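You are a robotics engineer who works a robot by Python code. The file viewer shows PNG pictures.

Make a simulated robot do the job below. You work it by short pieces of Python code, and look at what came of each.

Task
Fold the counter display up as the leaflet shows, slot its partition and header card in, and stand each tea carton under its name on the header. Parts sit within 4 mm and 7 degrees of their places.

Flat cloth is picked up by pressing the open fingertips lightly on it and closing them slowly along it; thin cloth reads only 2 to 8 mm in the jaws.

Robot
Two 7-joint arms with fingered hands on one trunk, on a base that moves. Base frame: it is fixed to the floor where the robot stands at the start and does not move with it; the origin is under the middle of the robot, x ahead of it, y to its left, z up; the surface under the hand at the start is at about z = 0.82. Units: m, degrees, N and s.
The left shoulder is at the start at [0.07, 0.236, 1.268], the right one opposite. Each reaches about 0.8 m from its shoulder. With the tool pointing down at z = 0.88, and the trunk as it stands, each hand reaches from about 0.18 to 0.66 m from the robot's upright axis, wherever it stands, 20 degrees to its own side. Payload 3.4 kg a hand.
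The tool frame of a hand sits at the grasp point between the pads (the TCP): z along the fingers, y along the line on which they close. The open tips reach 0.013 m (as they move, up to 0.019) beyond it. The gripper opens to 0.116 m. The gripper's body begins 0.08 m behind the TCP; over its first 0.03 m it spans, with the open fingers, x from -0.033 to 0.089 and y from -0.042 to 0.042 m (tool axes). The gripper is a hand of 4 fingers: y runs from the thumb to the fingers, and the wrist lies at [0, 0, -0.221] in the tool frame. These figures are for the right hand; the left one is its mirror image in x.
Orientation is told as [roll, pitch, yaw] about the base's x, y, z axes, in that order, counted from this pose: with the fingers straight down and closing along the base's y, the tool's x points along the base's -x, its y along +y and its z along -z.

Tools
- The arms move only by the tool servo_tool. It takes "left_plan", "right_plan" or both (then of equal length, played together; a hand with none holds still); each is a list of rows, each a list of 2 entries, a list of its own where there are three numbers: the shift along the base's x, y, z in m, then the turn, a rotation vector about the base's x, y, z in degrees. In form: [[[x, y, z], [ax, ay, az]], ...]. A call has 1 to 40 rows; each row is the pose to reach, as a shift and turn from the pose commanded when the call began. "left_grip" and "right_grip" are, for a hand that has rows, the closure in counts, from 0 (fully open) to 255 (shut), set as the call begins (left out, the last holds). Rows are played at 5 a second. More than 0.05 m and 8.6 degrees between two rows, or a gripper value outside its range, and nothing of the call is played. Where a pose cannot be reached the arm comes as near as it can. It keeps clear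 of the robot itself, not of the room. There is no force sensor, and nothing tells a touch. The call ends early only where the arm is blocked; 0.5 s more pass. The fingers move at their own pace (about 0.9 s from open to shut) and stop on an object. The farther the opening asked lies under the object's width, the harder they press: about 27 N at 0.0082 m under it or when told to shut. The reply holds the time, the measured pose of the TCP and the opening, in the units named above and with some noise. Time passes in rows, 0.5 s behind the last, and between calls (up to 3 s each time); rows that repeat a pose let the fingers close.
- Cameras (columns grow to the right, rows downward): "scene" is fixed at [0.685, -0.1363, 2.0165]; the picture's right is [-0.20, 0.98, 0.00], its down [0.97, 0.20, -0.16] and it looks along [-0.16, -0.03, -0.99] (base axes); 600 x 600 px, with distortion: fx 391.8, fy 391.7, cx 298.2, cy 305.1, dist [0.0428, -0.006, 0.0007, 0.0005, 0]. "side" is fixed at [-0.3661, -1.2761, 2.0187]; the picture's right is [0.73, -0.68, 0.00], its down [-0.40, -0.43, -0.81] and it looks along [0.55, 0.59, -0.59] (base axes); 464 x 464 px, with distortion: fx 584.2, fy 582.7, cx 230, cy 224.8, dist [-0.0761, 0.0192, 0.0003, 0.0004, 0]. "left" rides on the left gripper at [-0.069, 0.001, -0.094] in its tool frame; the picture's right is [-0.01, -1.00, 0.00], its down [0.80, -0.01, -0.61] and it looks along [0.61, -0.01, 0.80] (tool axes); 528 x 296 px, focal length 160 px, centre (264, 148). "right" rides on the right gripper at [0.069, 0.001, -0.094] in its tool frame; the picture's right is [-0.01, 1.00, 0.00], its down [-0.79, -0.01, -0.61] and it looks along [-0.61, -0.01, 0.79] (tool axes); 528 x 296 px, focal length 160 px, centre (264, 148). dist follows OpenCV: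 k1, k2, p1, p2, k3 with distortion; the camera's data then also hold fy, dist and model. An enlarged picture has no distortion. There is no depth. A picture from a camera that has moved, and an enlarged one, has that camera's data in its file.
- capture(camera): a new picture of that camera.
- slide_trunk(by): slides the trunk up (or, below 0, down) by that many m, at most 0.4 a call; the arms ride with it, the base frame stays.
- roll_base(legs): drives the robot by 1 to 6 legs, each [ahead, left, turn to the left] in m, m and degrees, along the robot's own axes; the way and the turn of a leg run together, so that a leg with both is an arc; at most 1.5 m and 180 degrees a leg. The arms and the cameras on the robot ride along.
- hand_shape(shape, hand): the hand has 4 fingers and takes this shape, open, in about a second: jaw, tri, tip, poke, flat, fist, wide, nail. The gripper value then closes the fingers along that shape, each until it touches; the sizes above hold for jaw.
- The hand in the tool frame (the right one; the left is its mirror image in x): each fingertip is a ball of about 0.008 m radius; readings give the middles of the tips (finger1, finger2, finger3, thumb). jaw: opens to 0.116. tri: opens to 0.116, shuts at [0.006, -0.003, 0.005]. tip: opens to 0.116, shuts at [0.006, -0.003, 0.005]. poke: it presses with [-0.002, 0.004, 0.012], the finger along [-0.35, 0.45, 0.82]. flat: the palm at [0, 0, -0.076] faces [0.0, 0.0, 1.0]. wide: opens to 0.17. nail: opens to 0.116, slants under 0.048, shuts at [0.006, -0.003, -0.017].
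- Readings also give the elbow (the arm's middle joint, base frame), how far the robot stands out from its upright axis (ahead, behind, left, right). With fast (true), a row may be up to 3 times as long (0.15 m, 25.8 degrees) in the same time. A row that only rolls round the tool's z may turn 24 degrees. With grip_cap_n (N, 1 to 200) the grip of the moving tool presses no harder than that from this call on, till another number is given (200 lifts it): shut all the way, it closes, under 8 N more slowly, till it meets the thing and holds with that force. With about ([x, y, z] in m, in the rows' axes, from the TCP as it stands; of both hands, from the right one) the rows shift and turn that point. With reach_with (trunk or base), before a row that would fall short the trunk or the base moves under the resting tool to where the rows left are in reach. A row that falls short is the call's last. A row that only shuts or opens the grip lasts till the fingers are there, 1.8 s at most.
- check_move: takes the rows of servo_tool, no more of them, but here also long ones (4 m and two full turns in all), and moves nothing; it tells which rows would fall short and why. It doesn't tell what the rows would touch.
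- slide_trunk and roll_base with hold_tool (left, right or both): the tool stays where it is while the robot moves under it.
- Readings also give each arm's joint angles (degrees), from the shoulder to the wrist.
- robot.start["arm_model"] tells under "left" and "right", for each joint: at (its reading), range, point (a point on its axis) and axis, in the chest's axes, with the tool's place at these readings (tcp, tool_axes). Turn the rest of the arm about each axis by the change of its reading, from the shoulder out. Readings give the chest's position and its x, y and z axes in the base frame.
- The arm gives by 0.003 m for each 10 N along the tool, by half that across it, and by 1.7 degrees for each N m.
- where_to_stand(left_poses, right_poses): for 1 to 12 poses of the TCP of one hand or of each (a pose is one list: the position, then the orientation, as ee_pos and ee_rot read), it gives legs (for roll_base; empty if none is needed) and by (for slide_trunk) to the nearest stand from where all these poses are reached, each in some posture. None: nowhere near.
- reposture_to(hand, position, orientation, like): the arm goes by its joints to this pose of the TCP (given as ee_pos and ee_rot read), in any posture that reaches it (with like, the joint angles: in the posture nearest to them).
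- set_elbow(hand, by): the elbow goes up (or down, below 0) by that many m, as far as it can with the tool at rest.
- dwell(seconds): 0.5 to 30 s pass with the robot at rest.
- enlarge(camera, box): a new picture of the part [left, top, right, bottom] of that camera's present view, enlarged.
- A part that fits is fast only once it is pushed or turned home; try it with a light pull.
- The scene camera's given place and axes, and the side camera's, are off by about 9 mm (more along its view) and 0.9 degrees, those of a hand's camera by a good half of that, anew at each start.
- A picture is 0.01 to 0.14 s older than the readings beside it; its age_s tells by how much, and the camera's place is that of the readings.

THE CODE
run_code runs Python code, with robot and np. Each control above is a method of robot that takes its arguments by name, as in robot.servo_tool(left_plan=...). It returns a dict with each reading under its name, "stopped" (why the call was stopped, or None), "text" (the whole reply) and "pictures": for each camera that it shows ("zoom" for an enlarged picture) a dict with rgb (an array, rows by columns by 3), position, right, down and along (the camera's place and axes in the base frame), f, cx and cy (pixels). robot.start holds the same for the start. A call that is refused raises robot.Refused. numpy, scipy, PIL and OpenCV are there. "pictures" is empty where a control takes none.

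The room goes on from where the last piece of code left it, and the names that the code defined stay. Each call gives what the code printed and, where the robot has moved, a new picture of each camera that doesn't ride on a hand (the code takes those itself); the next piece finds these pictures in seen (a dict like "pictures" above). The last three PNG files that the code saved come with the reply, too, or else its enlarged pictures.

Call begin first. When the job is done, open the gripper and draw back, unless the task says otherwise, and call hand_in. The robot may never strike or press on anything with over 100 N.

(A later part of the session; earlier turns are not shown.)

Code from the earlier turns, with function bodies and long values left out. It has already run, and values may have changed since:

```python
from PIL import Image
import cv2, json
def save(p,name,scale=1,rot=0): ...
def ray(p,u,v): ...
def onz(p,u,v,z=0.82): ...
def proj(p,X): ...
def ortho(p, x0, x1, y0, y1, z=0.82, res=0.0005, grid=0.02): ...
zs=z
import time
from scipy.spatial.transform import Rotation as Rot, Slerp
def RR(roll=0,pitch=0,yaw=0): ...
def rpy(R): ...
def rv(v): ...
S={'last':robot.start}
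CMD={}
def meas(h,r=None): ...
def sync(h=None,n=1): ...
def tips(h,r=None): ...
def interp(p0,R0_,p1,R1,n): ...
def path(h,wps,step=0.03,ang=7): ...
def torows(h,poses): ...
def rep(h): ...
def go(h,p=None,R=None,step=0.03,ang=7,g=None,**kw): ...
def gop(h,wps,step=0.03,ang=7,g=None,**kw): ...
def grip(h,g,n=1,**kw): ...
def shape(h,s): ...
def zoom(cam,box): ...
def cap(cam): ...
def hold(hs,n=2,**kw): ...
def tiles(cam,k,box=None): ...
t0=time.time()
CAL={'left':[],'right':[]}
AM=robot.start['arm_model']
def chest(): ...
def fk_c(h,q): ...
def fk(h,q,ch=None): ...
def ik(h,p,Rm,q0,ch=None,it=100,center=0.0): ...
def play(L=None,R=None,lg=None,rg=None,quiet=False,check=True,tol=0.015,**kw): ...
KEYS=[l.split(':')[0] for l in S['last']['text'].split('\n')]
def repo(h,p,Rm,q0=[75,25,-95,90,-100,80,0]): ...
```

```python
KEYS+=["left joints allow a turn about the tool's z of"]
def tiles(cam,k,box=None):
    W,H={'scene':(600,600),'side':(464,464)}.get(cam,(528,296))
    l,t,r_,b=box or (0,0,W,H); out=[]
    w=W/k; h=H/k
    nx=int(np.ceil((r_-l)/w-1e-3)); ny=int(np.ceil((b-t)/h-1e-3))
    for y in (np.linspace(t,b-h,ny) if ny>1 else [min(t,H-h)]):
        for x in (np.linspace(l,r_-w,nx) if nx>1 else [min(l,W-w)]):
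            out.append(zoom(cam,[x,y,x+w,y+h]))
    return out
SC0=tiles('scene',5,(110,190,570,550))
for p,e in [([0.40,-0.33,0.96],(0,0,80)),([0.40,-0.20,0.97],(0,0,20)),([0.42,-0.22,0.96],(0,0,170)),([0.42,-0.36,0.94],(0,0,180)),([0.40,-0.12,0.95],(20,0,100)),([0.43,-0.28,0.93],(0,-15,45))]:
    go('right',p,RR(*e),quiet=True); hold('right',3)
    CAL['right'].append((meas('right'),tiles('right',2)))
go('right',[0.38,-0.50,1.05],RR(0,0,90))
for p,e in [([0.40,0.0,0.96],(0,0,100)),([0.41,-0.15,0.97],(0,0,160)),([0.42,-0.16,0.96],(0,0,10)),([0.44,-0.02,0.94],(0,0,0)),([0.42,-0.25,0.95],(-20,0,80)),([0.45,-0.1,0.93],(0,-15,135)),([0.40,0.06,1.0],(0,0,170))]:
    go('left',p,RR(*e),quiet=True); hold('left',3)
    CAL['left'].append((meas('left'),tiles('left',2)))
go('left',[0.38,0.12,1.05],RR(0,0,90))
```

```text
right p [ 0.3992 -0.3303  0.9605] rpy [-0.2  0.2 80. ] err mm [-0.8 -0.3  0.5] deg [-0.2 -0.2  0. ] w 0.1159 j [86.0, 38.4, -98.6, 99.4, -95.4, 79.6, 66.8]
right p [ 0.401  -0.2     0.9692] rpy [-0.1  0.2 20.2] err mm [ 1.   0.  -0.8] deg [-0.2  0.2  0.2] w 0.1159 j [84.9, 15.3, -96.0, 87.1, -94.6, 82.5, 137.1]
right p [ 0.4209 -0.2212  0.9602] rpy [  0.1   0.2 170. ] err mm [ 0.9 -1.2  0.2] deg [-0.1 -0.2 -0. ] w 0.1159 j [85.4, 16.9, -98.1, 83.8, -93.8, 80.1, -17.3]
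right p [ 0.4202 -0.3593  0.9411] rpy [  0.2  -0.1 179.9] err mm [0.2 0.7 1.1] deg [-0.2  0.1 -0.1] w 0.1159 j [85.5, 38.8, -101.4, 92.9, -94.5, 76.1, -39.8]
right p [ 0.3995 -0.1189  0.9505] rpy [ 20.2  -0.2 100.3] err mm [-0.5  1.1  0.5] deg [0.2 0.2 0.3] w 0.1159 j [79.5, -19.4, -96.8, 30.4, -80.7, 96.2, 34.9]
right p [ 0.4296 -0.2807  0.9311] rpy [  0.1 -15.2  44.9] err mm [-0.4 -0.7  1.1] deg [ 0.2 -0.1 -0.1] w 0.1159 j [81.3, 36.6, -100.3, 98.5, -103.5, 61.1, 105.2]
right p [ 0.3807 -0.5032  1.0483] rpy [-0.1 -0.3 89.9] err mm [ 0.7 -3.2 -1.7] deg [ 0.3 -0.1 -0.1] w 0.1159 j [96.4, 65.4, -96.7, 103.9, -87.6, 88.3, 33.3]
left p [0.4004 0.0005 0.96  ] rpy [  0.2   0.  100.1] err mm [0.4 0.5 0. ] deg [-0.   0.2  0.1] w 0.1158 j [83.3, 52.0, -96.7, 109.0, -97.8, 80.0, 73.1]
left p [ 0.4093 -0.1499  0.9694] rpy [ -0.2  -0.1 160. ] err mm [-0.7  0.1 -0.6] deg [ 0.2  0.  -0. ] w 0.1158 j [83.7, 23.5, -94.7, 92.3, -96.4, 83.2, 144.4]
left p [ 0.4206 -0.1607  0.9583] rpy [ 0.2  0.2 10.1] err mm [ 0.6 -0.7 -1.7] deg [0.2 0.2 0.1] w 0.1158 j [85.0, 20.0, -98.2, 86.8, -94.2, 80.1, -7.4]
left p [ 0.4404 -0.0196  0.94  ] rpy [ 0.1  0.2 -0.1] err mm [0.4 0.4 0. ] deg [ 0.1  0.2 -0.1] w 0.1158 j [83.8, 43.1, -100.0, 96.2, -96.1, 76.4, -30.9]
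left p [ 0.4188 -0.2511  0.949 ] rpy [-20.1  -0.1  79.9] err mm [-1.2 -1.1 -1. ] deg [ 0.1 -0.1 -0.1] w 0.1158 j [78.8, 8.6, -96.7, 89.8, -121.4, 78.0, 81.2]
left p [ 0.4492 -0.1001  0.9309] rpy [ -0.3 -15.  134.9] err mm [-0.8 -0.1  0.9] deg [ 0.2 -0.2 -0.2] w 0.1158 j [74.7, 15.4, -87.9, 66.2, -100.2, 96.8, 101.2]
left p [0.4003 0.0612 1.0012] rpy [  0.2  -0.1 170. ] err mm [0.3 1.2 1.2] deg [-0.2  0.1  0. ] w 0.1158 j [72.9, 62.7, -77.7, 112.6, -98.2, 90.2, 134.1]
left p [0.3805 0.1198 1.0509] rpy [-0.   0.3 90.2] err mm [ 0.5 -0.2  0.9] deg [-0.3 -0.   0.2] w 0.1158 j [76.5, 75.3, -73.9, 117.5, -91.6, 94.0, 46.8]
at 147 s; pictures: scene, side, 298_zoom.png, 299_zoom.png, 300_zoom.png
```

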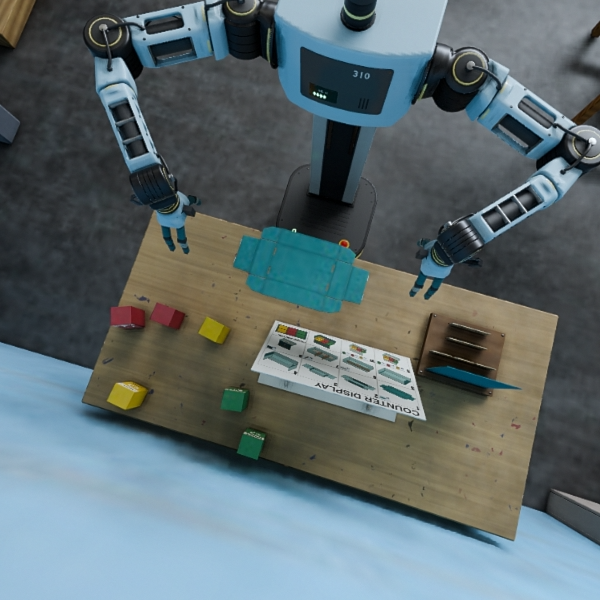

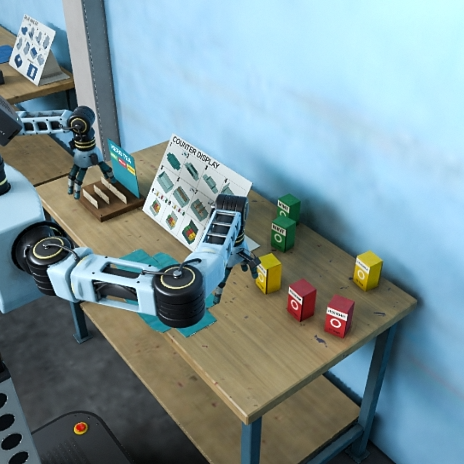

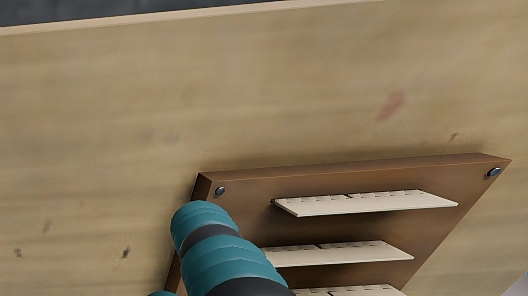

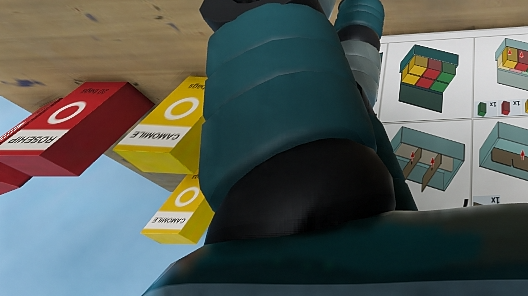

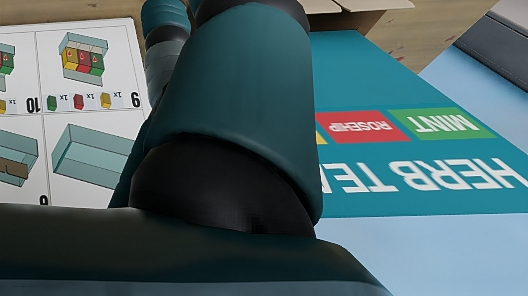

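```python
def sample(ps,P):
    # P: (...,3) world points -> rgb, mask
    sh=P.shape[:-1]; out=np.zeros(sh+(3,),np.uint8); best=np.full(sh,-1e9)
    for p in ps:
        Q=P.reshape(-1,3); a=((Q-p['position'])@p['along']).reshape(sh)
        uv=proj(p,Q).reshape(sh+(2,)).astype(np.float32); H,W=p['rgb'].shape[:2]
        m=np.minimum(np.minimum(uv[...,0]+0.6,W-0.4-uv[...,0]),np.minimum(uv[...,1]+0.6,H-0.4-uv[...,1])); m[a<=0.01]=-1e9
        ok=(m>-1)&(m>best)
        if not ok.any(): continue
        im=cv2.remap(np.asarray(p['rgb']).astype(np.uint8),uv[...,0],uv[...,1],cv2.INTER_LINEAR,borderMode=cv2.BORDER_REPLICATE)
        out[ok]=im[ok]; best[ok]=m[ok]
    return out,best>-1
def gridP(x0,x1,y0,y1,z,res):
    X,Y=np.meshgrid(np.arange(x1,x0,-res),np.arange(y1,y0,-res),indexing='ij'); return np.stack([X,Y,np.full_like(X,z)],-1)
P=gridP(0.22,0.66,-0.74,0.6,0.82,0.001)
ref,_=sample(SC0,P)
g=cv2.cvtColor(ref,cv2.COLOR_RGB2GRAY).astype(np.float32)
d=cv2.GaussianBlur(g,(0,0),7)-cv2.GaussianBlur(g,(0,0),2)
hsv=cv2.cvtColor(cv2.GaussianBlur(ref,(0,0),1),cv2.COLOR_RGB2HSV)
wood=((hsv[...,0]>12)&(hsv[...,0]<32)&(hsv[...,1]>50)&(hsv[...,1]<150)&(hsv[...,2]>75)).astype(np.uint8)
wood=cv2.morphologyEx(wood,cv2.MORPH_CLOSE,np.ones((19,19),np.uint8)); wood=cv2.erode(wood,np.ones((25,25),np.uint8))
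pk=(d==cv2.dilate(d,np.ones((21,21),np.uint8)))&(d>4)&(wood>0)
LM=[P[i,j].copy() for i,j in zip(*np.nonzero(pk))]
nst=len(LM)
LM+=[np.array([x,y,0.822]) for x,y in [(0.4155,-0.0985),(0.3525,-0.0928),(0.398,-0.2888),(0.3355,-0.283)]]
im=ref.copy()
for k,l in enumerate(LM):
    c=(int((0.6-l[1])/0.001),int((0.66-l[0])/0.001)); cv2.circle(im,c,10,(255,0,0),1); cv2.putText(im,str(k),(c[0]+10,c[1]),0,0.4,(255,255,255),1)
Image.fromarray(im).save('a.png'); print(len(LM))
```

```text
78
at 147 s; pictures: a.png
```

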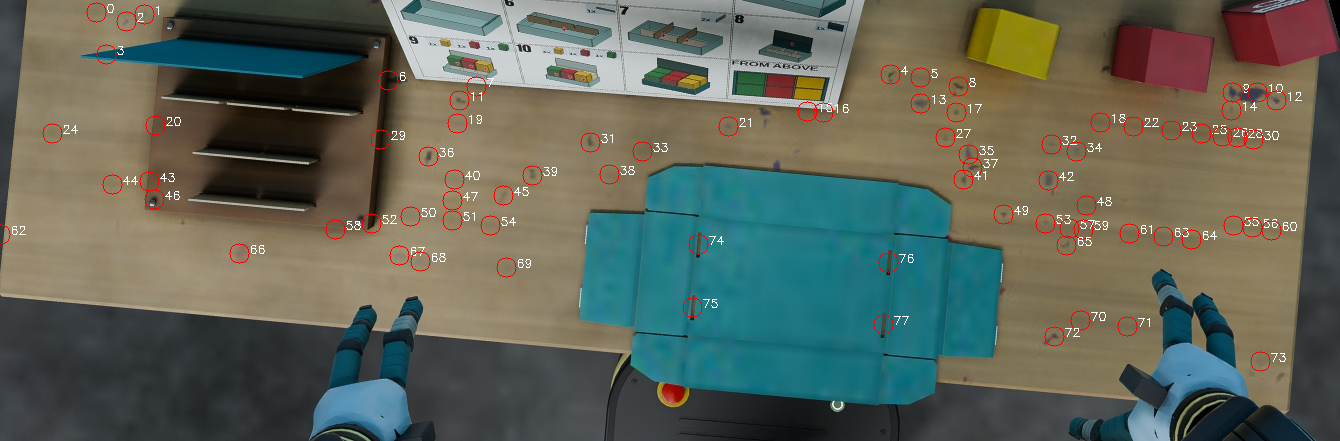

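```python
from scipy.optimize import least_squares
sel=[4,8,13,37,42,72,10,31,39,36,11,66,45,49,65,17,74,75,76,77]
L0=np.array([LM[k] for k in sel]+[[0.548,-0.165,0.82],[0.365,-0.405,0.82]]); isb=(L0[:,2]>0.821)
COR={c:np.zeros(6) for c in ['scene','side','left','right']}
def corr(p,cam,c=None):
    c=COR[cam] if c is None else c
    A=np.stack([p['right'],p['down'],p['along']],1); U,_,Vt=np.linalg.svd(A); A=U@Vt
    q=dict(p); q['position']=np.array(p['position'])+A@c[:3]; A2=A@Rot.from_rotvec(c[3:]).as_matrix()
    q['right'],q['down'],q['along']=A2[:,0],A2[:,1],A2[:,2]; return q
SD0=tiles('side',5,(50,170,400,400))
views=[('scene',SC0)]+[('right',c[1]) for c in CAL['right']]+[('left',c[1]) for c in CAL['left']]+[('side',[zs]),('side',SD0)]
def feat(im):
    f=im.astype(np.float32); f=cv2.GaussianBlur(f,(0,0),1.5); return f/(cv2.GaussianBlur(f,(0,0),14)+5)
def match(Lc,sr,res=0.0005,hw=0.018):
    obs=[]
    SCc=[corr(p,'scene') for p in SC0]
    for k,l in enumerate(Lc):
        # template centred on the landmark as seen by the scene camera
        o,d=ray(SCc[0],*proj(SC0[0],L0[k])[0]); c0=o+d*(l[2]-o[2])/d[2]
        n=int(hw/res); m=int((hw+sr)/res)
        def patch(c,n):
            a=np.arange(-n,n+1)*res; X,Y=np.meshgrid(c[0]-a,c[1]-a,indexing='ij'); return np.stack([X,Y,np.full_like(X,c[2])],-1)
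        T=feat(sample(SCc,patch(c0,n+20))[0])[20:-20,20:-20]
        uv=proj(SC0[0],L0[k])[0]; obs.append((0,k,uv,1.0))
        for vi,(cam,ps) in enumerate(views):
            if vi==0: continue
            pc=[corr(p,cam) for p in ps]
            dd=l-pc[0]['position']
            if cam!='side' and (np.linalg.norm(dd)>0.45 or -dd[2]/np.linalg.norm(dd)<0.55): continue
            im,mk=sample(pc,patch(l,m+20))
            if mk[m+20-n:m+20+n,m+20-n:m+20+n].mean()<0.99: continue
            Rr=cv2.matchTemplate(feat(im)[20:-20,20:-20],T,cv2.TM_CCOEFF_NORMED); _,mx,_,(j,i)=cv2.minMaxLoc(Rr)
            if mx<0.72 or min(i,j)<1 or max(i,j)>Rr.shape[0]-2: continue
            di=0.5*(Rr[i-1,j]-Rr[i+1,j])/(Rr[i-1,j]-2*Rr[i,j]+Rr[i+1,j]); dj=0.5*(Rr[i,j-1]-Rr[i,j+1])/(Rr[i,j-1]-2*Rr[i,j]+Rr[i,j+1])
            X=l-np.array([(i+di-(m-n))*res,(j+dj-(m-n))*res,0])
            obs.append((vi,k,proj(pc[0],X)[0],mx))
    return obs
def solve(obs,Lc):
    cams=['scene','side','left','right']; nv=len(views); nl=len(Lc)
    x0=np.r_[np.concatenate([COR[c] for c in cams]),Lc[~isb,2].mean(),0.002,Lc[:,:2].ravel(),np.zeros(nv*6)]
    byv={}
    for o in obs: byv.setdefault(o[0],[]).append(o)
    def unpack(x):
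        C={c:x[6*i:6*i+6] for i,c in enumerate(cams)}; Lx=np.c_[x[26:26+2*nl].reshape(-1,2),x[24]+isb*x[25]]; V=x[26+2*nl:].reshape(-1,6); return C,Lx,V
    def res(x,raw=False):
        C,Lx,V=unpack(x); out=[]
        for vi,os_ in byv.items():
            cam,ps=views[vi]; p=corr(ps[0],cam,C[cam]+(V[vi] if cam in('left','right') else 0))
            X=Lx[[o[1] for o in os_]]; uv=np.array([o[2] for o in os_])
            dep=(X-p['position'])@p['along']
            out.append(((proj(p,X)-uv)*dep[:,None]/p['f']).ravel()/0.0003)
        if raw: return np.concatenate(out)*0.3
        pri=[C[c]/np.r_[[0.008]*3,[0.012]*3] for c in cams]+[(V/np.r_[[0.0004]*3,[0.002]*3]).ravel(),[(x[25]-0.002)/0.001]]
        return np.concatenate(out+pri)
    s=least_squares(res,x0,loss='soft_l1',x_scale=0.001,max_nfev=40)
    C,Lx,V=unpack(s.x); r_=res(s.x,True); print('n',len(obs),'rms mm',r_.std(),'med',np.median(abs(r_)),'z',s.x[24:26])
    return C,Lx
Lc=L0.copy()
for sr in [0.03,0.008,0.004]:
    obs=match(Lc,sr); C,Lc=solve(obs,Lc); COR.update(C)
    for c in C: print(c,(C[c][:3]*1000).round(1),np.degrees(C[c][3:]).round(2))
print(np.bincount([o[0] for o in obs])); print(Lc[isb])
Image.fromarray(sample([corr(p,'scene') for p in SC0],gridP(0.22,0.66,-0.74,0.6,Lc[0,2],0.002))[0]).save('a.png')
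```

```text
n 199 rms mm 3.5031767671651894 med 0.09845861993176103 z [0.8211 0.0012]
scene [ -6.1 -11.4  -2.6] [-0.8  -0.06  0.43]
side [-1.4  8.  -0.6] [-0.04  0.52  0.21]
left [0.7 3.5 1.3] [-0.52 -0.09  0.38]
right [ 1.3  2.3 -8. ] [0.08 0.47 0.15]
n 200 rms mm 1.4182858378483987 med 0.09618531108138118 z [0.8205 0.0013]
scene [-5.3 -9.2 -2.2] [-0.71 -0.1   0.44]
side [-2.   6.7 -1.2] [-0.09  0.55  0.24]
left [0.7 3.  1.7] [-0.57 -0.09  0.39]
right [ 1.3  1.8 -7.9] [0.06 0.46 0.15]
n 201 rms mm 1.4286976825235669 med 0.09288663922346285 z [0.8205 0.0013]
scene [-5.4 -9.2 -2.1] [-0.71 -0.1   0.45]
side [-2.   6.4 -1.1] [-0.1   0.55  0.26]
left [0.8 2.9 1.7] [-0.59 -0.11  0.41]
right [ 1.3  1.9 -7.8] [0.08 0.45 0.17]
[22 13 10  9  7  7  3  7  7  9  7 11  9  2  2  4 14  8  5 12  6  7  4 16]
[[ 0.4234 -0.104   0.8218]
 [ 0.3606 -0.0978  0.8218]
 [ 0.4045 -0.2943  0.8218]
 [ 0.3423 -0.288   0.8218]]
at 147 s; pictures: a.png
```

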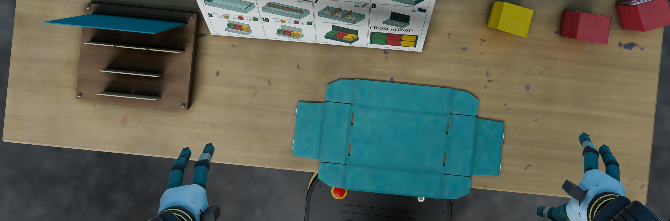

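```python
ZT=0.8205; YAW0=-5.6
O=np.array([0.3827,-0.1960,ZT]); RW=rv([0,0,YAW0])
def W(a,l=None,z=None):
    v=np.array(a if l is None else [a,l,z],float); return O+(v/1000)@RW.T
def Wi(p): return ((np.array(p)-O)@RW)*1000
def WR(roll=0,pitch=0,yaw=0): return RW@RR(roll,pitch,yaw)
def Z(cam,box): return corr(zoom(cam,box),cam)
def Zat(cam,c,half):
    # zoom around a local point c (mm), half = half width in mm
    p=corr(cap(cam),cam); X=W(c); uv=proj(p,X)[0]; hw=half/1000*p['f']/((X-p['position'])@p['along'])
    H,Wd=p['rgb'].shape[:2]; hw=min(hw,Wd/2); hh=hw*H/Wd
    u=np.clip(uv[0],hw,Wd-hw); v=np.clip(uv[1],hh,H-hh)
    return Z(cam,[u-hw,v-hh,u+hw,v+hh])
def lortho(ps,a0,a1,l0,l1,z=2,res=0.4,grid=20,name=None,alpha=0.2):
    if isinstance(ps,dict): ps=[ps]
    A,Lg=np.meshgrid(np.arange(a1,a0,-res),np.arange(l1,l0,-res),indexing='ij')
    im,_=sample(ps,W(np.stack([A,Lg,np.full_like(A,z)],-1))); im=np.ascontiguousarray(im)
    if grid:
        ov=im.copy(); ga=np.arange(np.ceil(a0/grid)*grid,a1,grid); gl=np.arange(np.ceil(l0/grid)*grid,l1,grid)
        for g in ga: r=int(round((a1-g)/res)); cv2.line(ov,(0,r),(im.shape[1],r),(255,255,255),1)
        for g in gl: c=int(round((l1-g)/res)); cv2.line(ov,(c,0),(c,im.shape[0]),(255,255,255),1)
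        im=cv2.addWeighted(ov,alpha,im,1-alpha,0)
        for g in ga: cv2.putText(im,'%d'%g,(0,int(round((a1-g)/res))+4),0,0.38,(255,255,0),1)
        for g in gl: cv2.putText(im,'%d'%g,(int(round((l1-g)/res))-10,10),0,0.38,(255,255,0),1)
    if name: Image.fromarray(im).save(name)
    return im
def rep(h):
    p,Rm=meas(h); r=S['last']
    print(h,'W',Wi(p).round(1),'rpy',rpy(RW.T@Rm).round(1),'err',((p-CMD[h][0])@RW*1000).round(1),(Rot.from_matrix(Rm@CMD[h][1].T).as_rotvec(degrees=True)@RW).round(1),'w',r[h+'_grip_width'],'j',np.round(r[h+'_joint angles']).astype(int))
def ltips(h): return Wi(tips(h)).round(1)
SCc=[corr(p,'scene') for p in SC0]
lortho(SCc,-125,125,-225,225,z=2,res=0.33,grid=10,name='a.png',alpha=0.13)
lortho([corr(p,'left') for p in CAL['left'][0][1]],-125,125,0,225,z=2,res=0.25,grid=10,name='b.png',alpha=0.13);
```

```text
at 147 s; pictures: a.png, b.png
```

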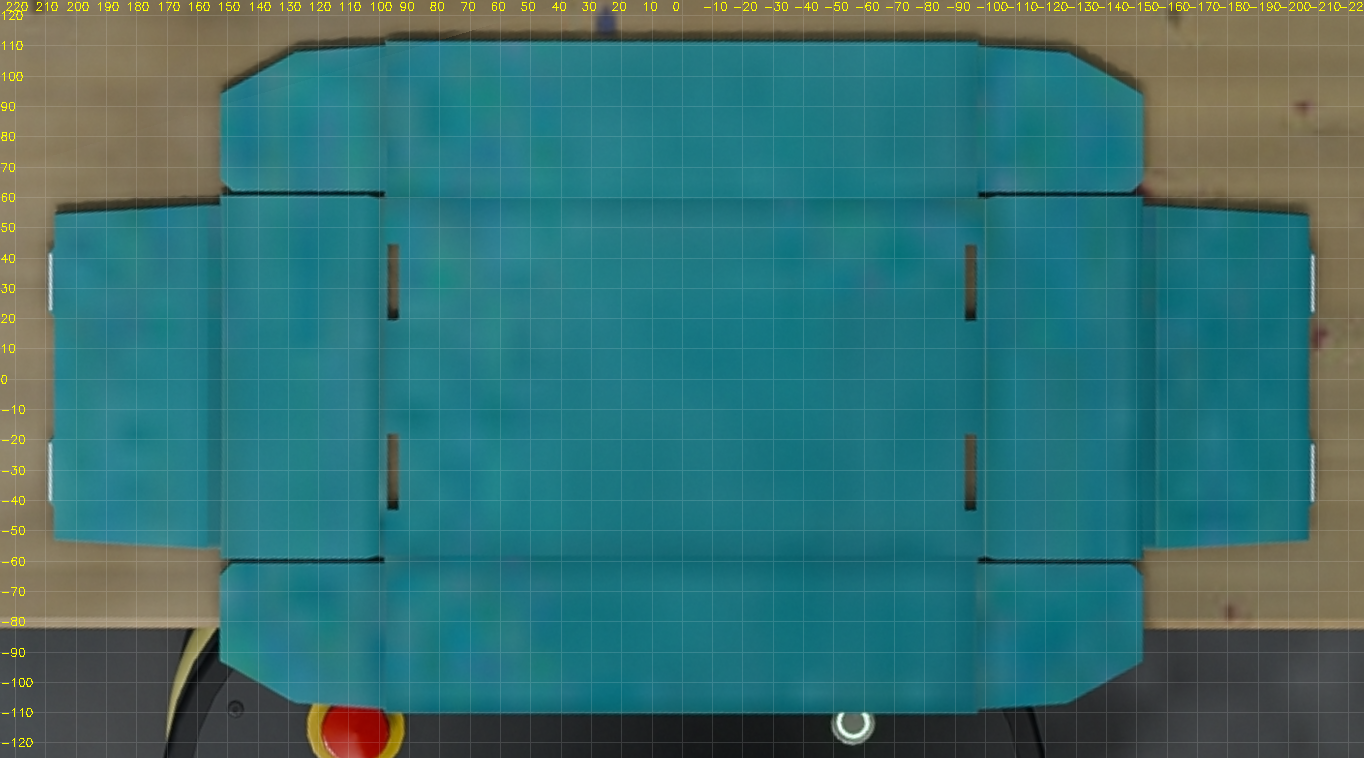

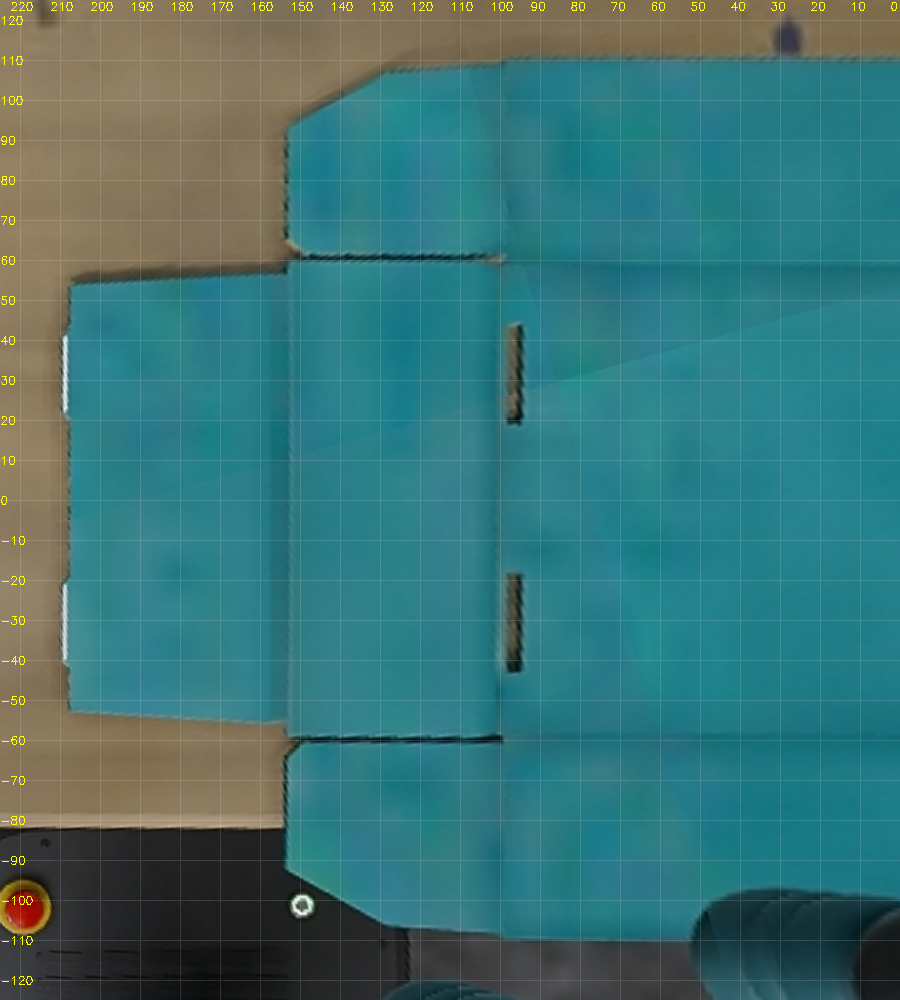

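```python
def frame(z,x):
    z=np.array(z,float); z/=np.linalg.norm(z); x=np.array(x,float); x=x-z*(x@z); x/=np.linalg.norm(x)
    return np.stack([x,np.cross(z,x),z],1)
pp=W(0,-150,330); v=SCc[0]['position']-pp; v/=np.linalg.norm(v)
zt=np.array([0.5,1,0]); zt=zt-v*(zt@v)
Rm=frame(zt,-v)
go('right',W(0,-280,300),RR(0,0,90))
go('right',pp,Rm); hold('right',2)
PROF={}
def profile():
    z=Zat('scene',Wi(pp-Rm[:,2]*0.03),100)
    p,R_=meas('right')
    Y,Zz=np.meshgrid(np.arange(-100,100,0.3),np.arange(-125,30,0.3))
    Pp=p+(np.stack([np.full_like(Y,-19),Y,Zz],-1)/1000)@R_.T
    im=np.ascontiguousarray(sample([z],Pp)[0]); ov=im.copy()
    for g in range(-100,100,10): c=int((g+100)/0.3); cv2.line(ov,(c,0),(c,1000),(255,255,255),1)
    for g in range(-120,30,10): c=int((g+125)/0.3); cv2.line(ov,(0,c),(1000,c),(255,255,255),1)
    im=cv2.addWeighted(ov,0.15,im,0.85,0)
    for g in range(-80,100,20): cv2.putText(im,str(g),(int((g+100)/0.3)-8,10),0,0.38,(255,255,0),1)
    for g in range(-120,30,20): cv2.putText(im,str(g),(0,int((g+125)/0.3)+4),0,0.38,(255,255,0),1)
    return im
for sh,g in [('jaw',0),('jaw',110),('jaw',190),('jaw',255),('nail',128),('nail',160),('nail',210),('nail',255)]:
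    if S['last']['right_shape']!=sh: shape('right',sh)
    grip('right',g,n=4,quiet=True); PROF[sh,g]=profile()
k=list(PROF.values())
Image.fromarray(np.vstack([np.hstack(k[:2]),np.hstack(k[2:4])])).save('a.png')
Image.fromarray(np.vstack([np.hstack(k[4:6]),np.hstack(k[6:8])])).save('b.png')
```

```text
right W [  -0.  -280.6  299.6] rpy [-0.2 -0.2 95.4] err [-0.  -0.6 -0.4] [ 0.2 -0.2 -0.2] w 0.1159 j [102  66 -91 110 -82  98  40]
right W [  -1.4 -148.9  330. ] rpy [ 32.5 -67.   38.7] err [-1.4  1.1  0. ] [ 0. -0.  0.] w 0.1159 j [ 79  86 -86 122 -29  38  28]
right W [  -1.5 -148.9  330.1] rpy [ 32.6 -66.9  38.5] err [-1.5  1.1  0.1] [ 0.   0.1 -0.1] w 0.1159 j [ 79  86 -86 122 -29  38  28]
at 167 s; pictures: scene, side, a.png, b.png
```

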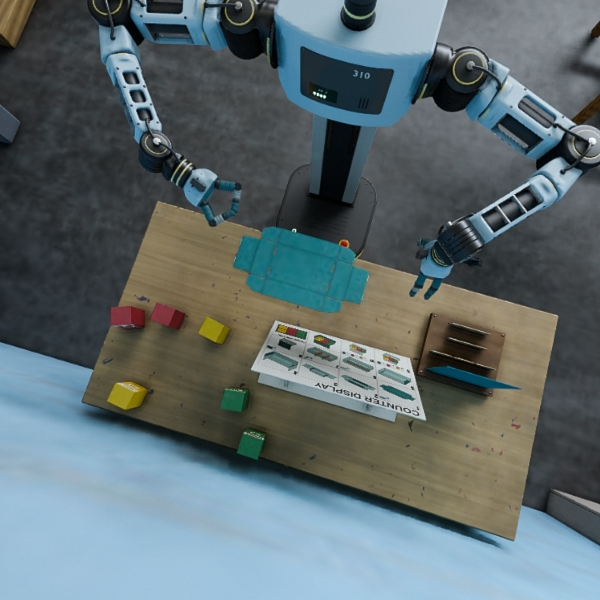

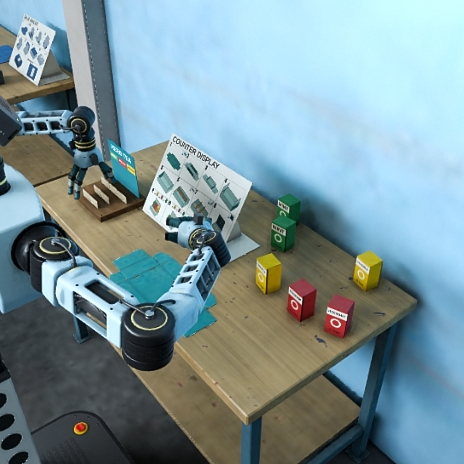

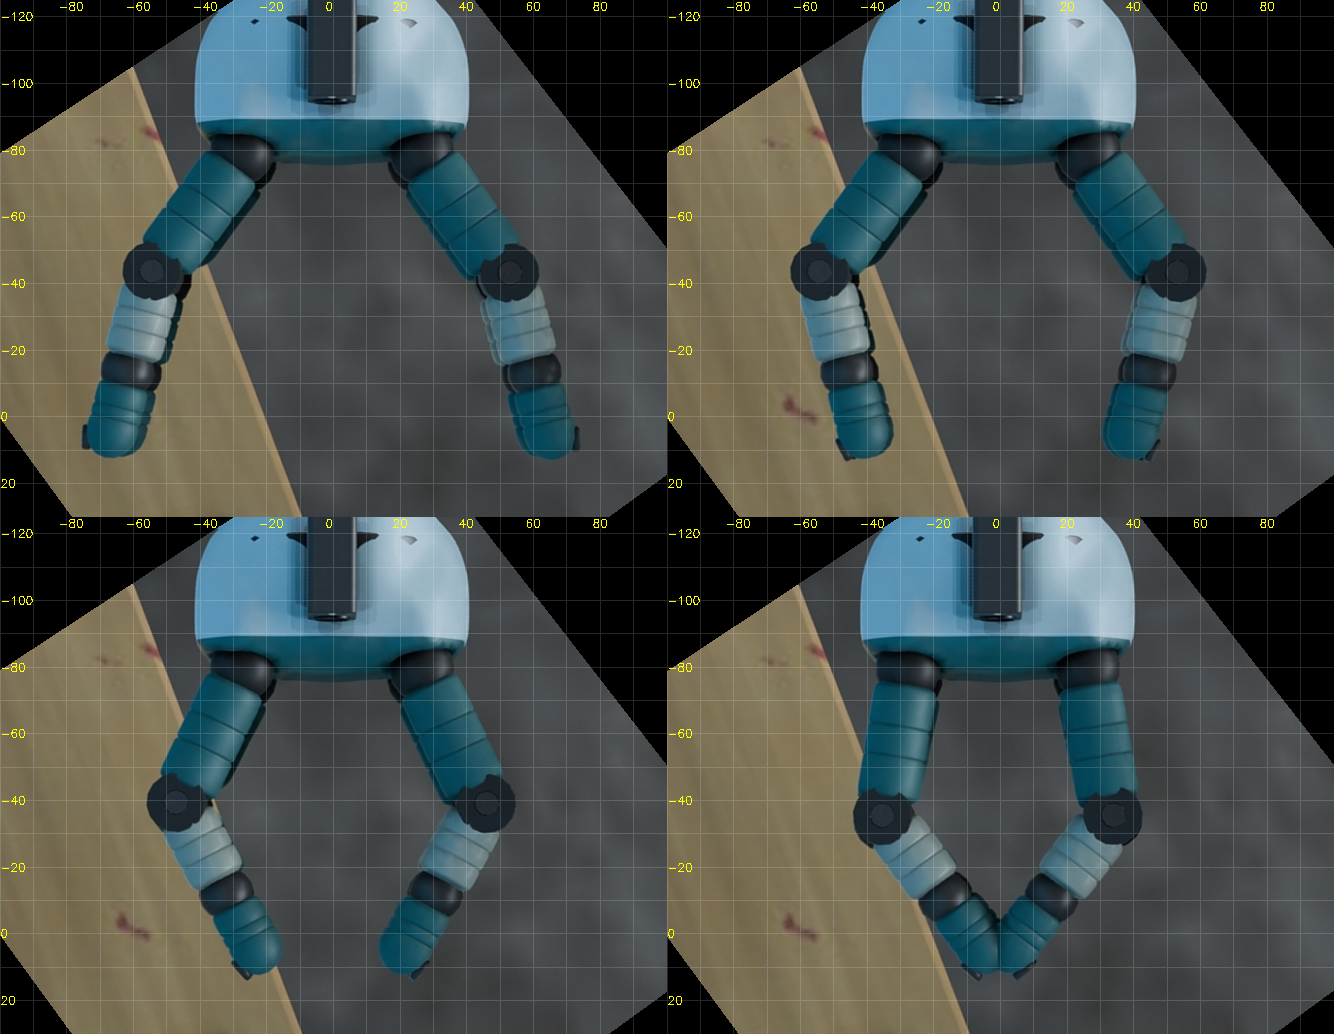

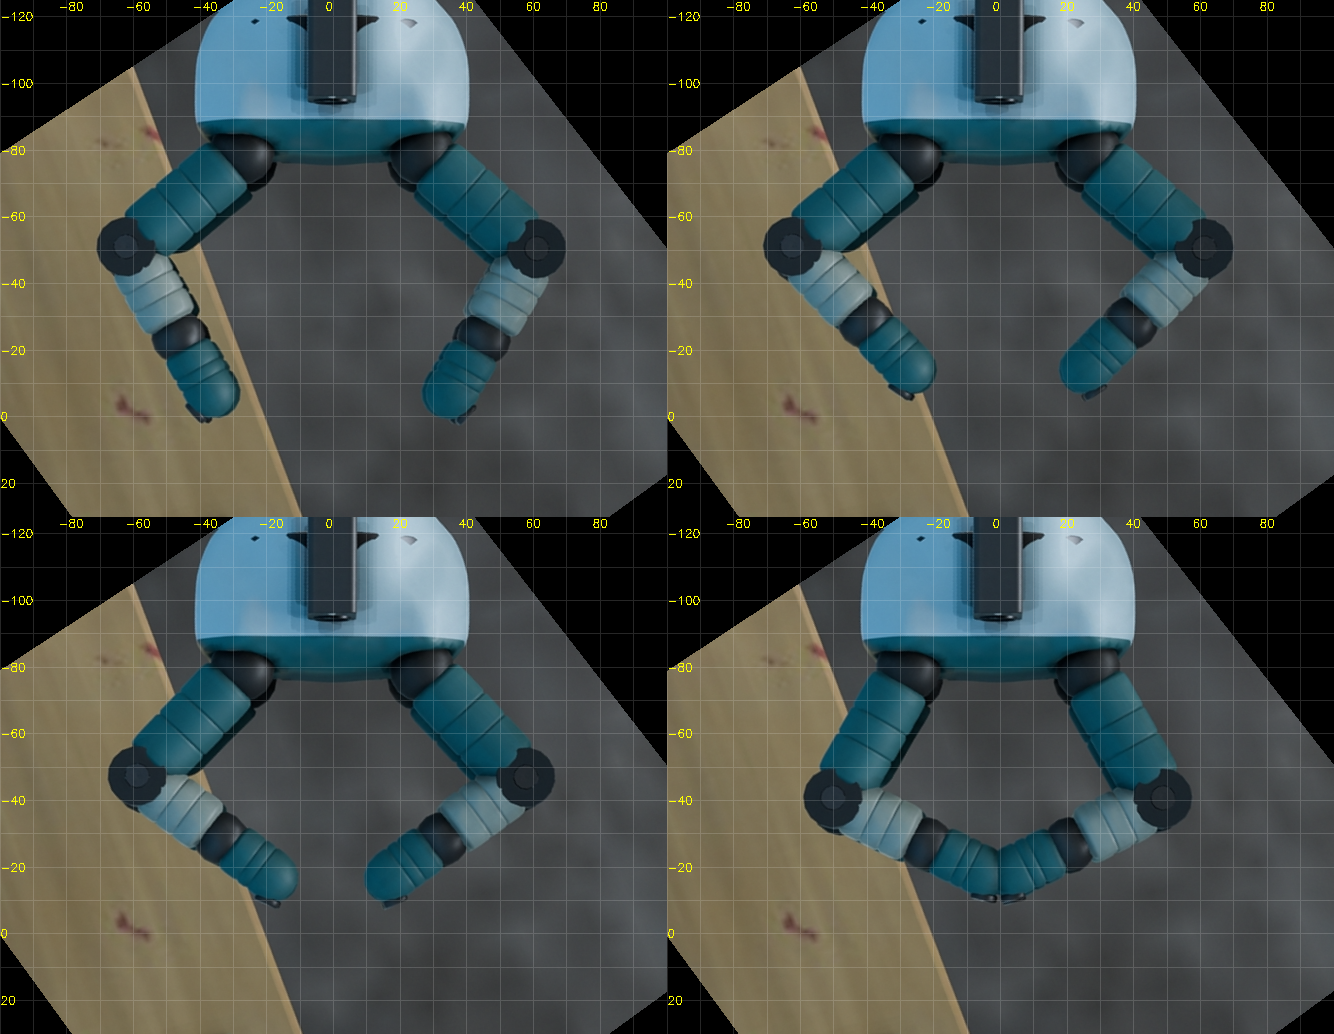

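```python
def tipyz(shape_,g):
    gs=[0,64,128,160,192,224,255]
    if shape_=='nail': return np.interp(g,gs,[66,51.5,35.2,27.5,21.8,15,4.7]),np.interp(g,gs,[5,5,-8,-15,-17,-17.6,-18.8])
    return (66-58*g/255 if g<250 else 4.5),5.
def gfor(y): return int(round((66-y)/58*255))
def hand_sph(h,y,z=5.):
    out=[]; b=np.array([27.,-77]); t=np.array([y,z]); d=np.linalg.norm(t-b); L1,L2=43.3,49.5
    a=(L1**2-L2**2+d*d)/(2*d); hh=np.sqrt(max(L1**2-a*a,0)); u=(t-b)/d; k=b+a*u+hh*np.array([u[1],-u[0]])
    for sx in(-19,19):
        for sy in(-1,1):
            for s in np.linspace(0,1,7): q=b+(k-b)*s; out.append([sx,sy*q[0],q[1],10.5])
            for s in np.linspace(0,1,11)[1:]: q=k+(t-k)*s; out.append([sx,sy*q[0],q[1],8.7 if s<0.8 else 8.])
    for zz in(-95,-112,-128):
        for sx in(-17,0,17):
            for sy in(-26,-9,9,26): out.append([sx,sy,zz,17.5])
    for zz in(-150,-175,-200): out.append([0,0,zz,40])
    out.append([0,0,-221,50]); m=1 if h=='right' else -1
    for x,zz,r_ in[(45,-115,14),(60,-108,14),(74,-101,18),(-42,-150,20)]: out.append([m*x,0,zz,r_])
    return np.array(out,float)
def sphW(h,pose,y,z=5.):
    s=hand_sph(h,y,z); return Wi(pose[0])+s[:,:3]@(RW.T@pose[1]).T,s[:,3]
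def clear2(A,B): return (np.linalg.norm(A[0][:,None]-B[0][None],axis=2)-A[1][:,None]-B[1][None]).min()
def cleartable(A):
    c,r_=A; d=np.sqrt(np.maximum(-82-c[:,0],0)**2+np.maximum(c[:,2],0)**2)-r_; return d.min()
def at(pt,Rm,off=(0,0,0)): return (W(pt)-Rm@np.array(off,float)/1000,Rm)
def WF(z,x): return RW@frame(z,x)
shape('right','jaw'); grip('right',110,quiet=True)
go('right',W(-60,-280,250),WR(0,0,90))
go('left',W(-5,100,120),WR(0,0,0),g=110); 
go('left',W(-5,35,40)); hold('left',2)
for zc in [20,18,16,15,14,13,12,11]:
    go('left',W(-5,35,zc),quiet=True); hold('left',1); print(np.array(S['last']['left_fingertips']).round(4).tolist(), ltips('left')[:,2])
save(cap('left'),'a.png',2)
```

```text
right W [ -59.5 -281.2  249.6] rpy [ 0.  -0.1 89.8] err [ 0.5 -1.2 -0.4] [ 0.1 -0.  -0.2] w 0.0653 j [ 89  76 -84 126 -88  94  51]
left W [ -4.   99.5 120.8] rpy [ 0.  -0.2  0. ] err [ 1.  -0.5  0.8] [-0.  -0.2  0. ] w 0.0668 j [  72   35  -88  102 -107   85  -23]
left W [-4.4 35.2 40.6] rpy [ 0.2 -0.1 -0.2] err [0.6 0.2 0.6] [ 0.2 -0.1 -0.2] w 0.0668 j [  65   20  -92   87 -114   78  -21]
left W [-4.3 34.8 40.6] rpy [ 0.1 -0.2 -0.2] err [ 0.7 -0.2  0.6] [ 0.1 -0.2 -0.2] w 0.0668 j [  65   20  -92   87 -114   78  -21]
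left W [-4.8 34.5 20.3] rpy [ 0.  -0.2 -0.1] err [ 0.2 -0.5  0.3] [-0.  -0.2 -0.1] w 0.0668 j [  63   19  -94   84 -115   76  -21]
[[-0.0189, 0.0408, 0.0046], [0.0191, 0.0416, 0.0046], [0.0186, -0.0417, 0.0056], [-0.0186, -0.0412, 0.0045]] [15.8 15.6 14.6 15.9]
left W [-3.5 35.  18.2] rpy [ 0.  -0.2 -0.1] err [1.5 0.  0.2] [-0.  -0.2 -0.1] w 0.0668 j [  63   19  -94   84 -115   76  -22]
[[-0.0189, 0.0408, 0.0046], [0.0191, 0.0416, 0.0046], [0.0186, -0.0417, 0.0056], [-0.0186, -0.0412, 0.0045]] [13.7 13.5 12.5 13.8]
left W [-4.4 33.9 16.2] rpy [ 0.1 -0.2 -0.1] err [ 0.6 -1.1  0.2] [ 0.1 -0.2 -0.1] w 0.0668 j [  63   18  -94   84 -115   75  -22]
[[-0.0189, 0.0408, 0.0046], [0.0191, 0.0416, 0.0046], [0.0186, -0.0417, 0.0056], [-0.0186, -0.0412, 0.0045]] [11.7 11.6 10.5 11.7]
left W [-4.6 34.2 14.4] rpy [ 0.  -0.2 -0.1] err [ 0.4 -0.8 -0.6] [-0.  -0.2 -0.1] w 0.0668 j [  63   19  -94   83 -115   75  -22]
[[-0.0189, 0.0408, 0.0046], [0.0191, 0.0416, 0.0046], [0.0186, -0.0417, 0.0056], [-0.0186, -0.0412, 0.0045]] [ 9.9  9.7  8.7 10. ]
left W [-4.6 34.  14.2] rpy [ 0.1 -0.2 -0.1] err [ 0.4 -1.   0.2] [ 0.1 -0.2 -0.1] w 0.0661 j [  63   18  -94   83 -115   75  -22]
[[-0.0189, 0.0408, 0.0046], [0.0191, 0.0416, 0.0046], [0.0195, -0.0414, 0.004], [-0.0186, -0.0412, 0.0045]] [ 9.7  9.6 10.1  9.7]
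left W [-4.7 35.1 15. ] rpy [-0.2 -0.3 -0.2] err [0.3 0.1 2. ] [-0.2 -0.3 -0.2] w 0.0654 j [  63   19  -94   84 -115   75  -22]
[[-0.0198, 0.0413, 0.004], [0.0186, 0.0412, 0.0036], [0.0195, -0.0414, 0.004], [-0.0186, -0.0412, 0.0045]] [11.  11.2 11.  10.7]
left W [-4.7 35.  15.1] rpy [ 0.2 -0.2  0. ] err [0.3 0.  3.1] [ 0.2 -0.2  0. ] w 0.0652 j [  63   18  -94   83 -115   75  -22]
[[-0.0198, 0.0413, 0.004], [0.0193, 0.0417, 0.0047], [0.0195, -0.0414, 0.004], [-0.0186, -0.0412, 0.0045]] [11.3 10.5 10.9 10.5]
left W [-4.9 35.3 15.1] rpy [ 0.1 -0.1 -0.1] err [0.1 0.3 4.1] [ 0.1 -0.1 -0.1] w 0.0652 j [  63   18  -94   83 -115   75  -22]
[[-0.0198, 0.0413, 0.004], [0.0193, 0.0417, 0.0047], [0.0193, -0.0401, 0.0049], [-0.0191, -0.0411, 0.0054]] [11.2 10.4 10.1  9.7]
at 185 s; pictures: scene, side, a.png
```

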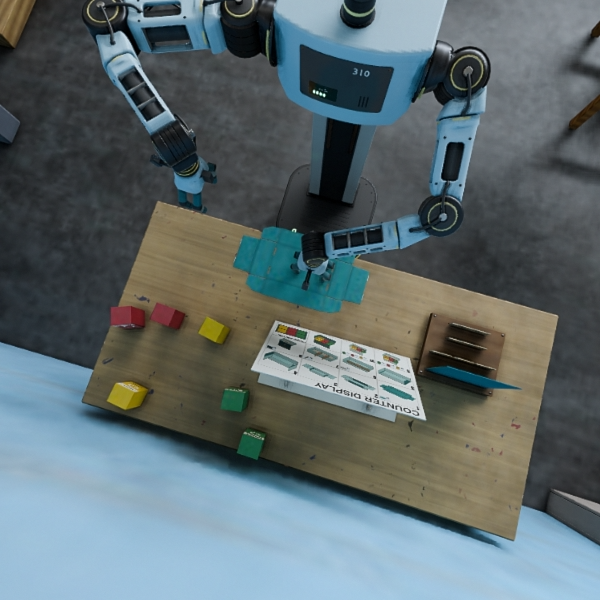

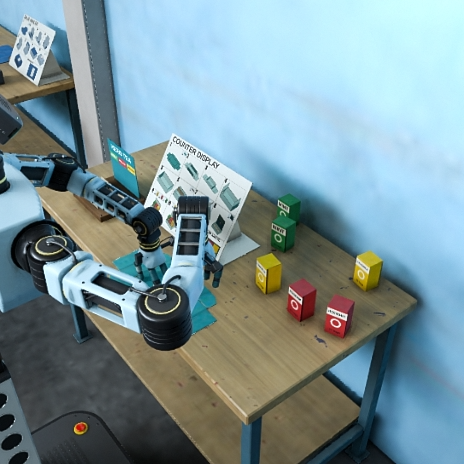

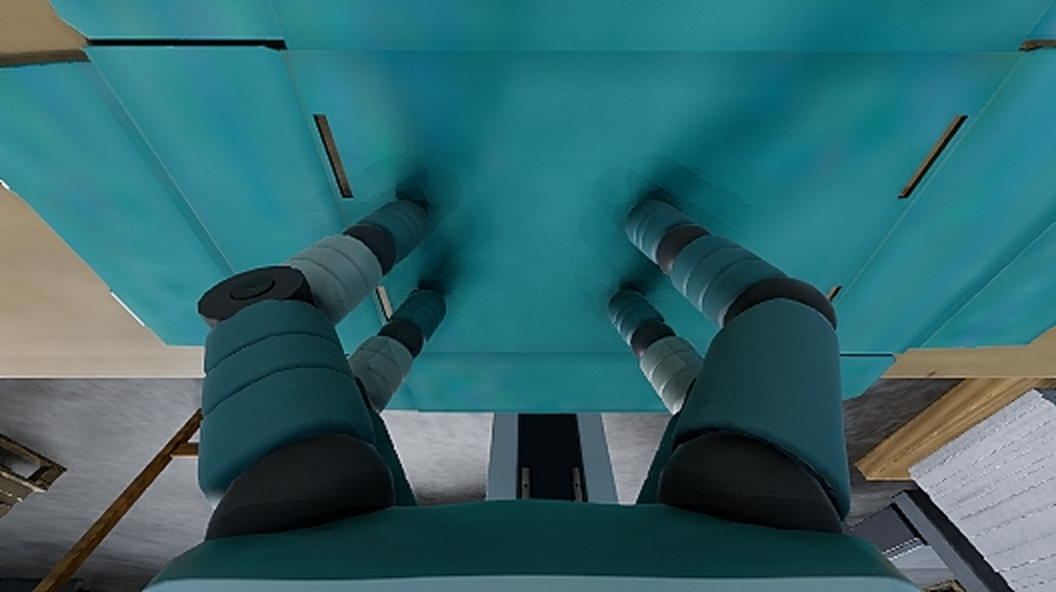

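```python
def sd(x): return np.sin(np.radians(x))
def cd(x): return np.cos(np.radians(x))
def fw_pose(phi,l=-55,r=40,d=9,th=60,a0=-59.5):
    a=a0-r*cd(phi)-d*sd(phi); z=1+r*sd(phi)-d*cd(phi)
    return at([a,l,z],WF([sd(th),0,-cd(th)],[0,-1,0]),(0,41.5,5))
Ls=sphW('left',CMD['left'],41.5)
for phi in [-15,0,20,45,70,90,110,125]:
    ps=fw_pose(phi); A=sphW('right',ps,41.5); q,e,m=ik('right',ps[0],ps[1],[70,40,-80,100,-80,50,40],center=0.3)
    print(phi,round(clear2(A,Ls),1),round(cleartable(A),1),q.round(0),round(e,4),Wi(fk('right',q)[2][3]).round(0))
p0=fw_pose(-15); Rm=p0[1]
pre=(p0[0]+RW@np.array([-0.03,0,0]),Rm)
up=(pre[0]+RW@np.array([0,-0.08,0.12]),Rm)
print(robot.check_move(right_plan=torows('right',[up,pre,p0,fw_pose(45),fw_pose(110)]))['text'])
```

```text
-15 16.4 5.8 [  75.   -7. -146.  110. -163.   99.  155.] 0.0303 [-116. -187.  359.]
0 20.9 9.5 [  77.   -7. -146.  112. -163.  100.  155.] 0.0249 [-114. -188.  365.]
20 26.4 11.2 [  79.   -6. -146.  115. -163.  102.  155.] 0.0165 [-111. -190.  374.]
45 29.7 17.9 [  82.   -5. -146.  118. -163.  102.  154.] 0.0058 [-106. -196.  388.]
70 23.0 27.5 [  85.   -3. -145.  119. -163.  100.  152.] 0.0017 [-102. -204.  401.]
90 20.3 33.0 [  86.   -2. -145.  119. -163.   98.  151.] 0.0021 [-100. -211.  409.]
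110 18.4 33.7 [  88.   -1. -145.  118. -163.   95.  150.] 0.0029 [ -99. -215.  415.]
125 11.8 30.9 [  88.   -1. -145.  116. -163.   93.  150.] 0.0037 [ -99. -216.  417.]
right hand would fall short: row 1, 2, 3, 4, 5 (row 1: joint 4 at its end (1 is at the shoulder); short by 0.137 m and 43.0 degrees; another posture of the arm reaches the last pose; with reach_with the robot looks for a place from which the rows are in reach)
right fingertips at the last pose, as now bent (base frame): [[0.322, -0.264, 0.863], [0.325, -0.227, 0.863], [0.366, -0.231, 0.934], [0.362, -0.268, 0.934]]
at 185 s; pictures: scene, side
```

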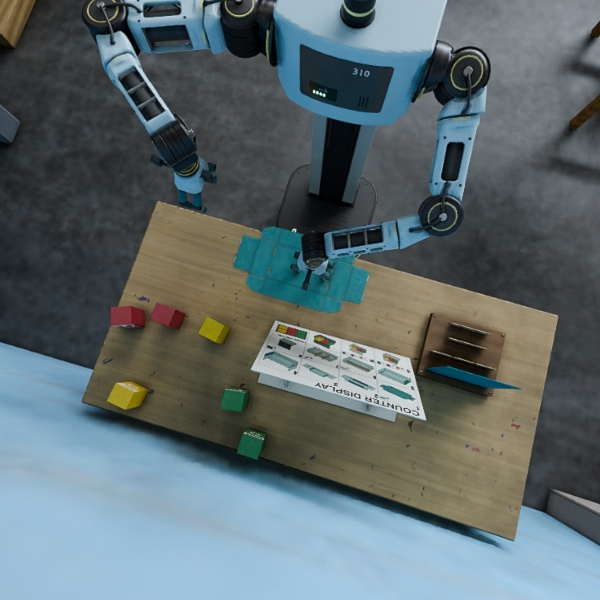

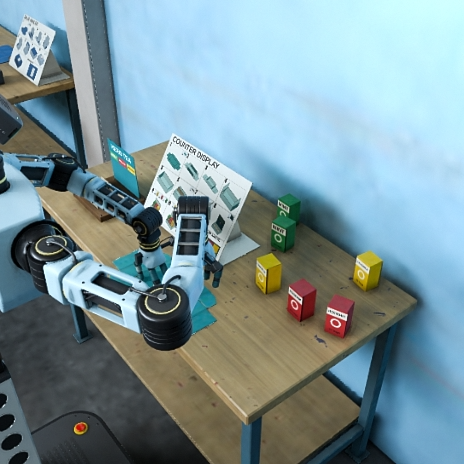

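```python
def fw_pose(phi,l=-68,r=40,d=9,th=32,a0=-59.5,yw=0):
    a=a0-r*cd(phi)-d*sd(phi); z=1+r*sd(phi)-d*cd(phi)
    return at([a,l,z],RW@rv([0,0,yw])@frame([sd(th),0,-cd(th)],[0,-1,0]),(0,27.5,-15))
for th in [25,32,40]:
  for phi in [-15,45,90,120]:
    ps=fw_pose(phi,th=th); A=sphW('right',ps,27.5,-15); q,e,m=ik('right',ps[0],ps[1],[70,40,-80,100,-80,50,40],center=0.3)
    print(th,phi,round(clear2(A,Ls),1),round(cleartable(A),1),q.round(0),round(e,4),Wi(fk('right',q)[2][3]).round(0))
p0=fw_pose(-15); Rm=p0[1]
pre=(p0[0]+RW@np.array([-0.03,0,0]),Rm)
up=(pre[0]+RW@np.array([0,-0.05,0.10]),Rm)
print(robot.check_move(right_plan=torows('right',[up,pre,p0,fw_pose(45),fw_pose(110)]))['text'])
```

```text
25 -15 9.9 -2.8 [  61.   28. -114.  109. -156.   71.  105.] 0.0 [-152. -340.  318.]
25 45 15.4 17.9 [  66.   30. -113.  116. -151.   75.  105.] 0.0 [-145. -349.  340.]
25 90 13.9 33.0 [  69.   30. -111.  114. -147.   74.  101.] 0.0 [-140. -351.  352.]
25 120 15.2 32.1 [  70.   30. -109.  111. -145.   72.   98.] 0.0 [-138. -349.  354.]
32 -15 13.4 3.1 [  65.   25. -122.  110. -163.   74.  116.] 0.0019 [-143. -328.  326.]
32 45 19.3 17.9 [  69.   27. -119.  118. -159.   78.  113.] 0.0 [-138. -340.  345.]
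32 90 15.9 33.0 [  71.   29. -116.  117. -155.   76.  109.] 0.0 [-136. -345.  356.]
32 120 18.4 32.1 [  71.   29. -114.  113. -154.   74.  106.] 0.0 [-136. -345.  356.]
40 -15 21.3 5.8 [  75.   13. -138.  111. -163.   77.  135.] 0.0131 [-114. -277.  359.]
40 45 22.9 17.9 [  76.   19. -132.  118. -163.   81.  128.] 0.0062 [-117. -305.  369.]
40 90 19.2 33.0 [  75.   24. -125.  118. -163.   80.  120.] 0.0013 [-124. -327.  368.]
40 120 22.1 32.1 [  74.   26. -122.  115. -163.   77.  116.] 0.0 [-127. -333.  364.]
every row is in reach
right fingertips at the last pose, as now bent (base frame): [[0.319, -0.277, 0.838], [0.323, -0.239, 0.838], [0.392, -0.246, 0.881], [0.388, -0.284, 0.882]]
at 185 s; pictures: scene, side
```

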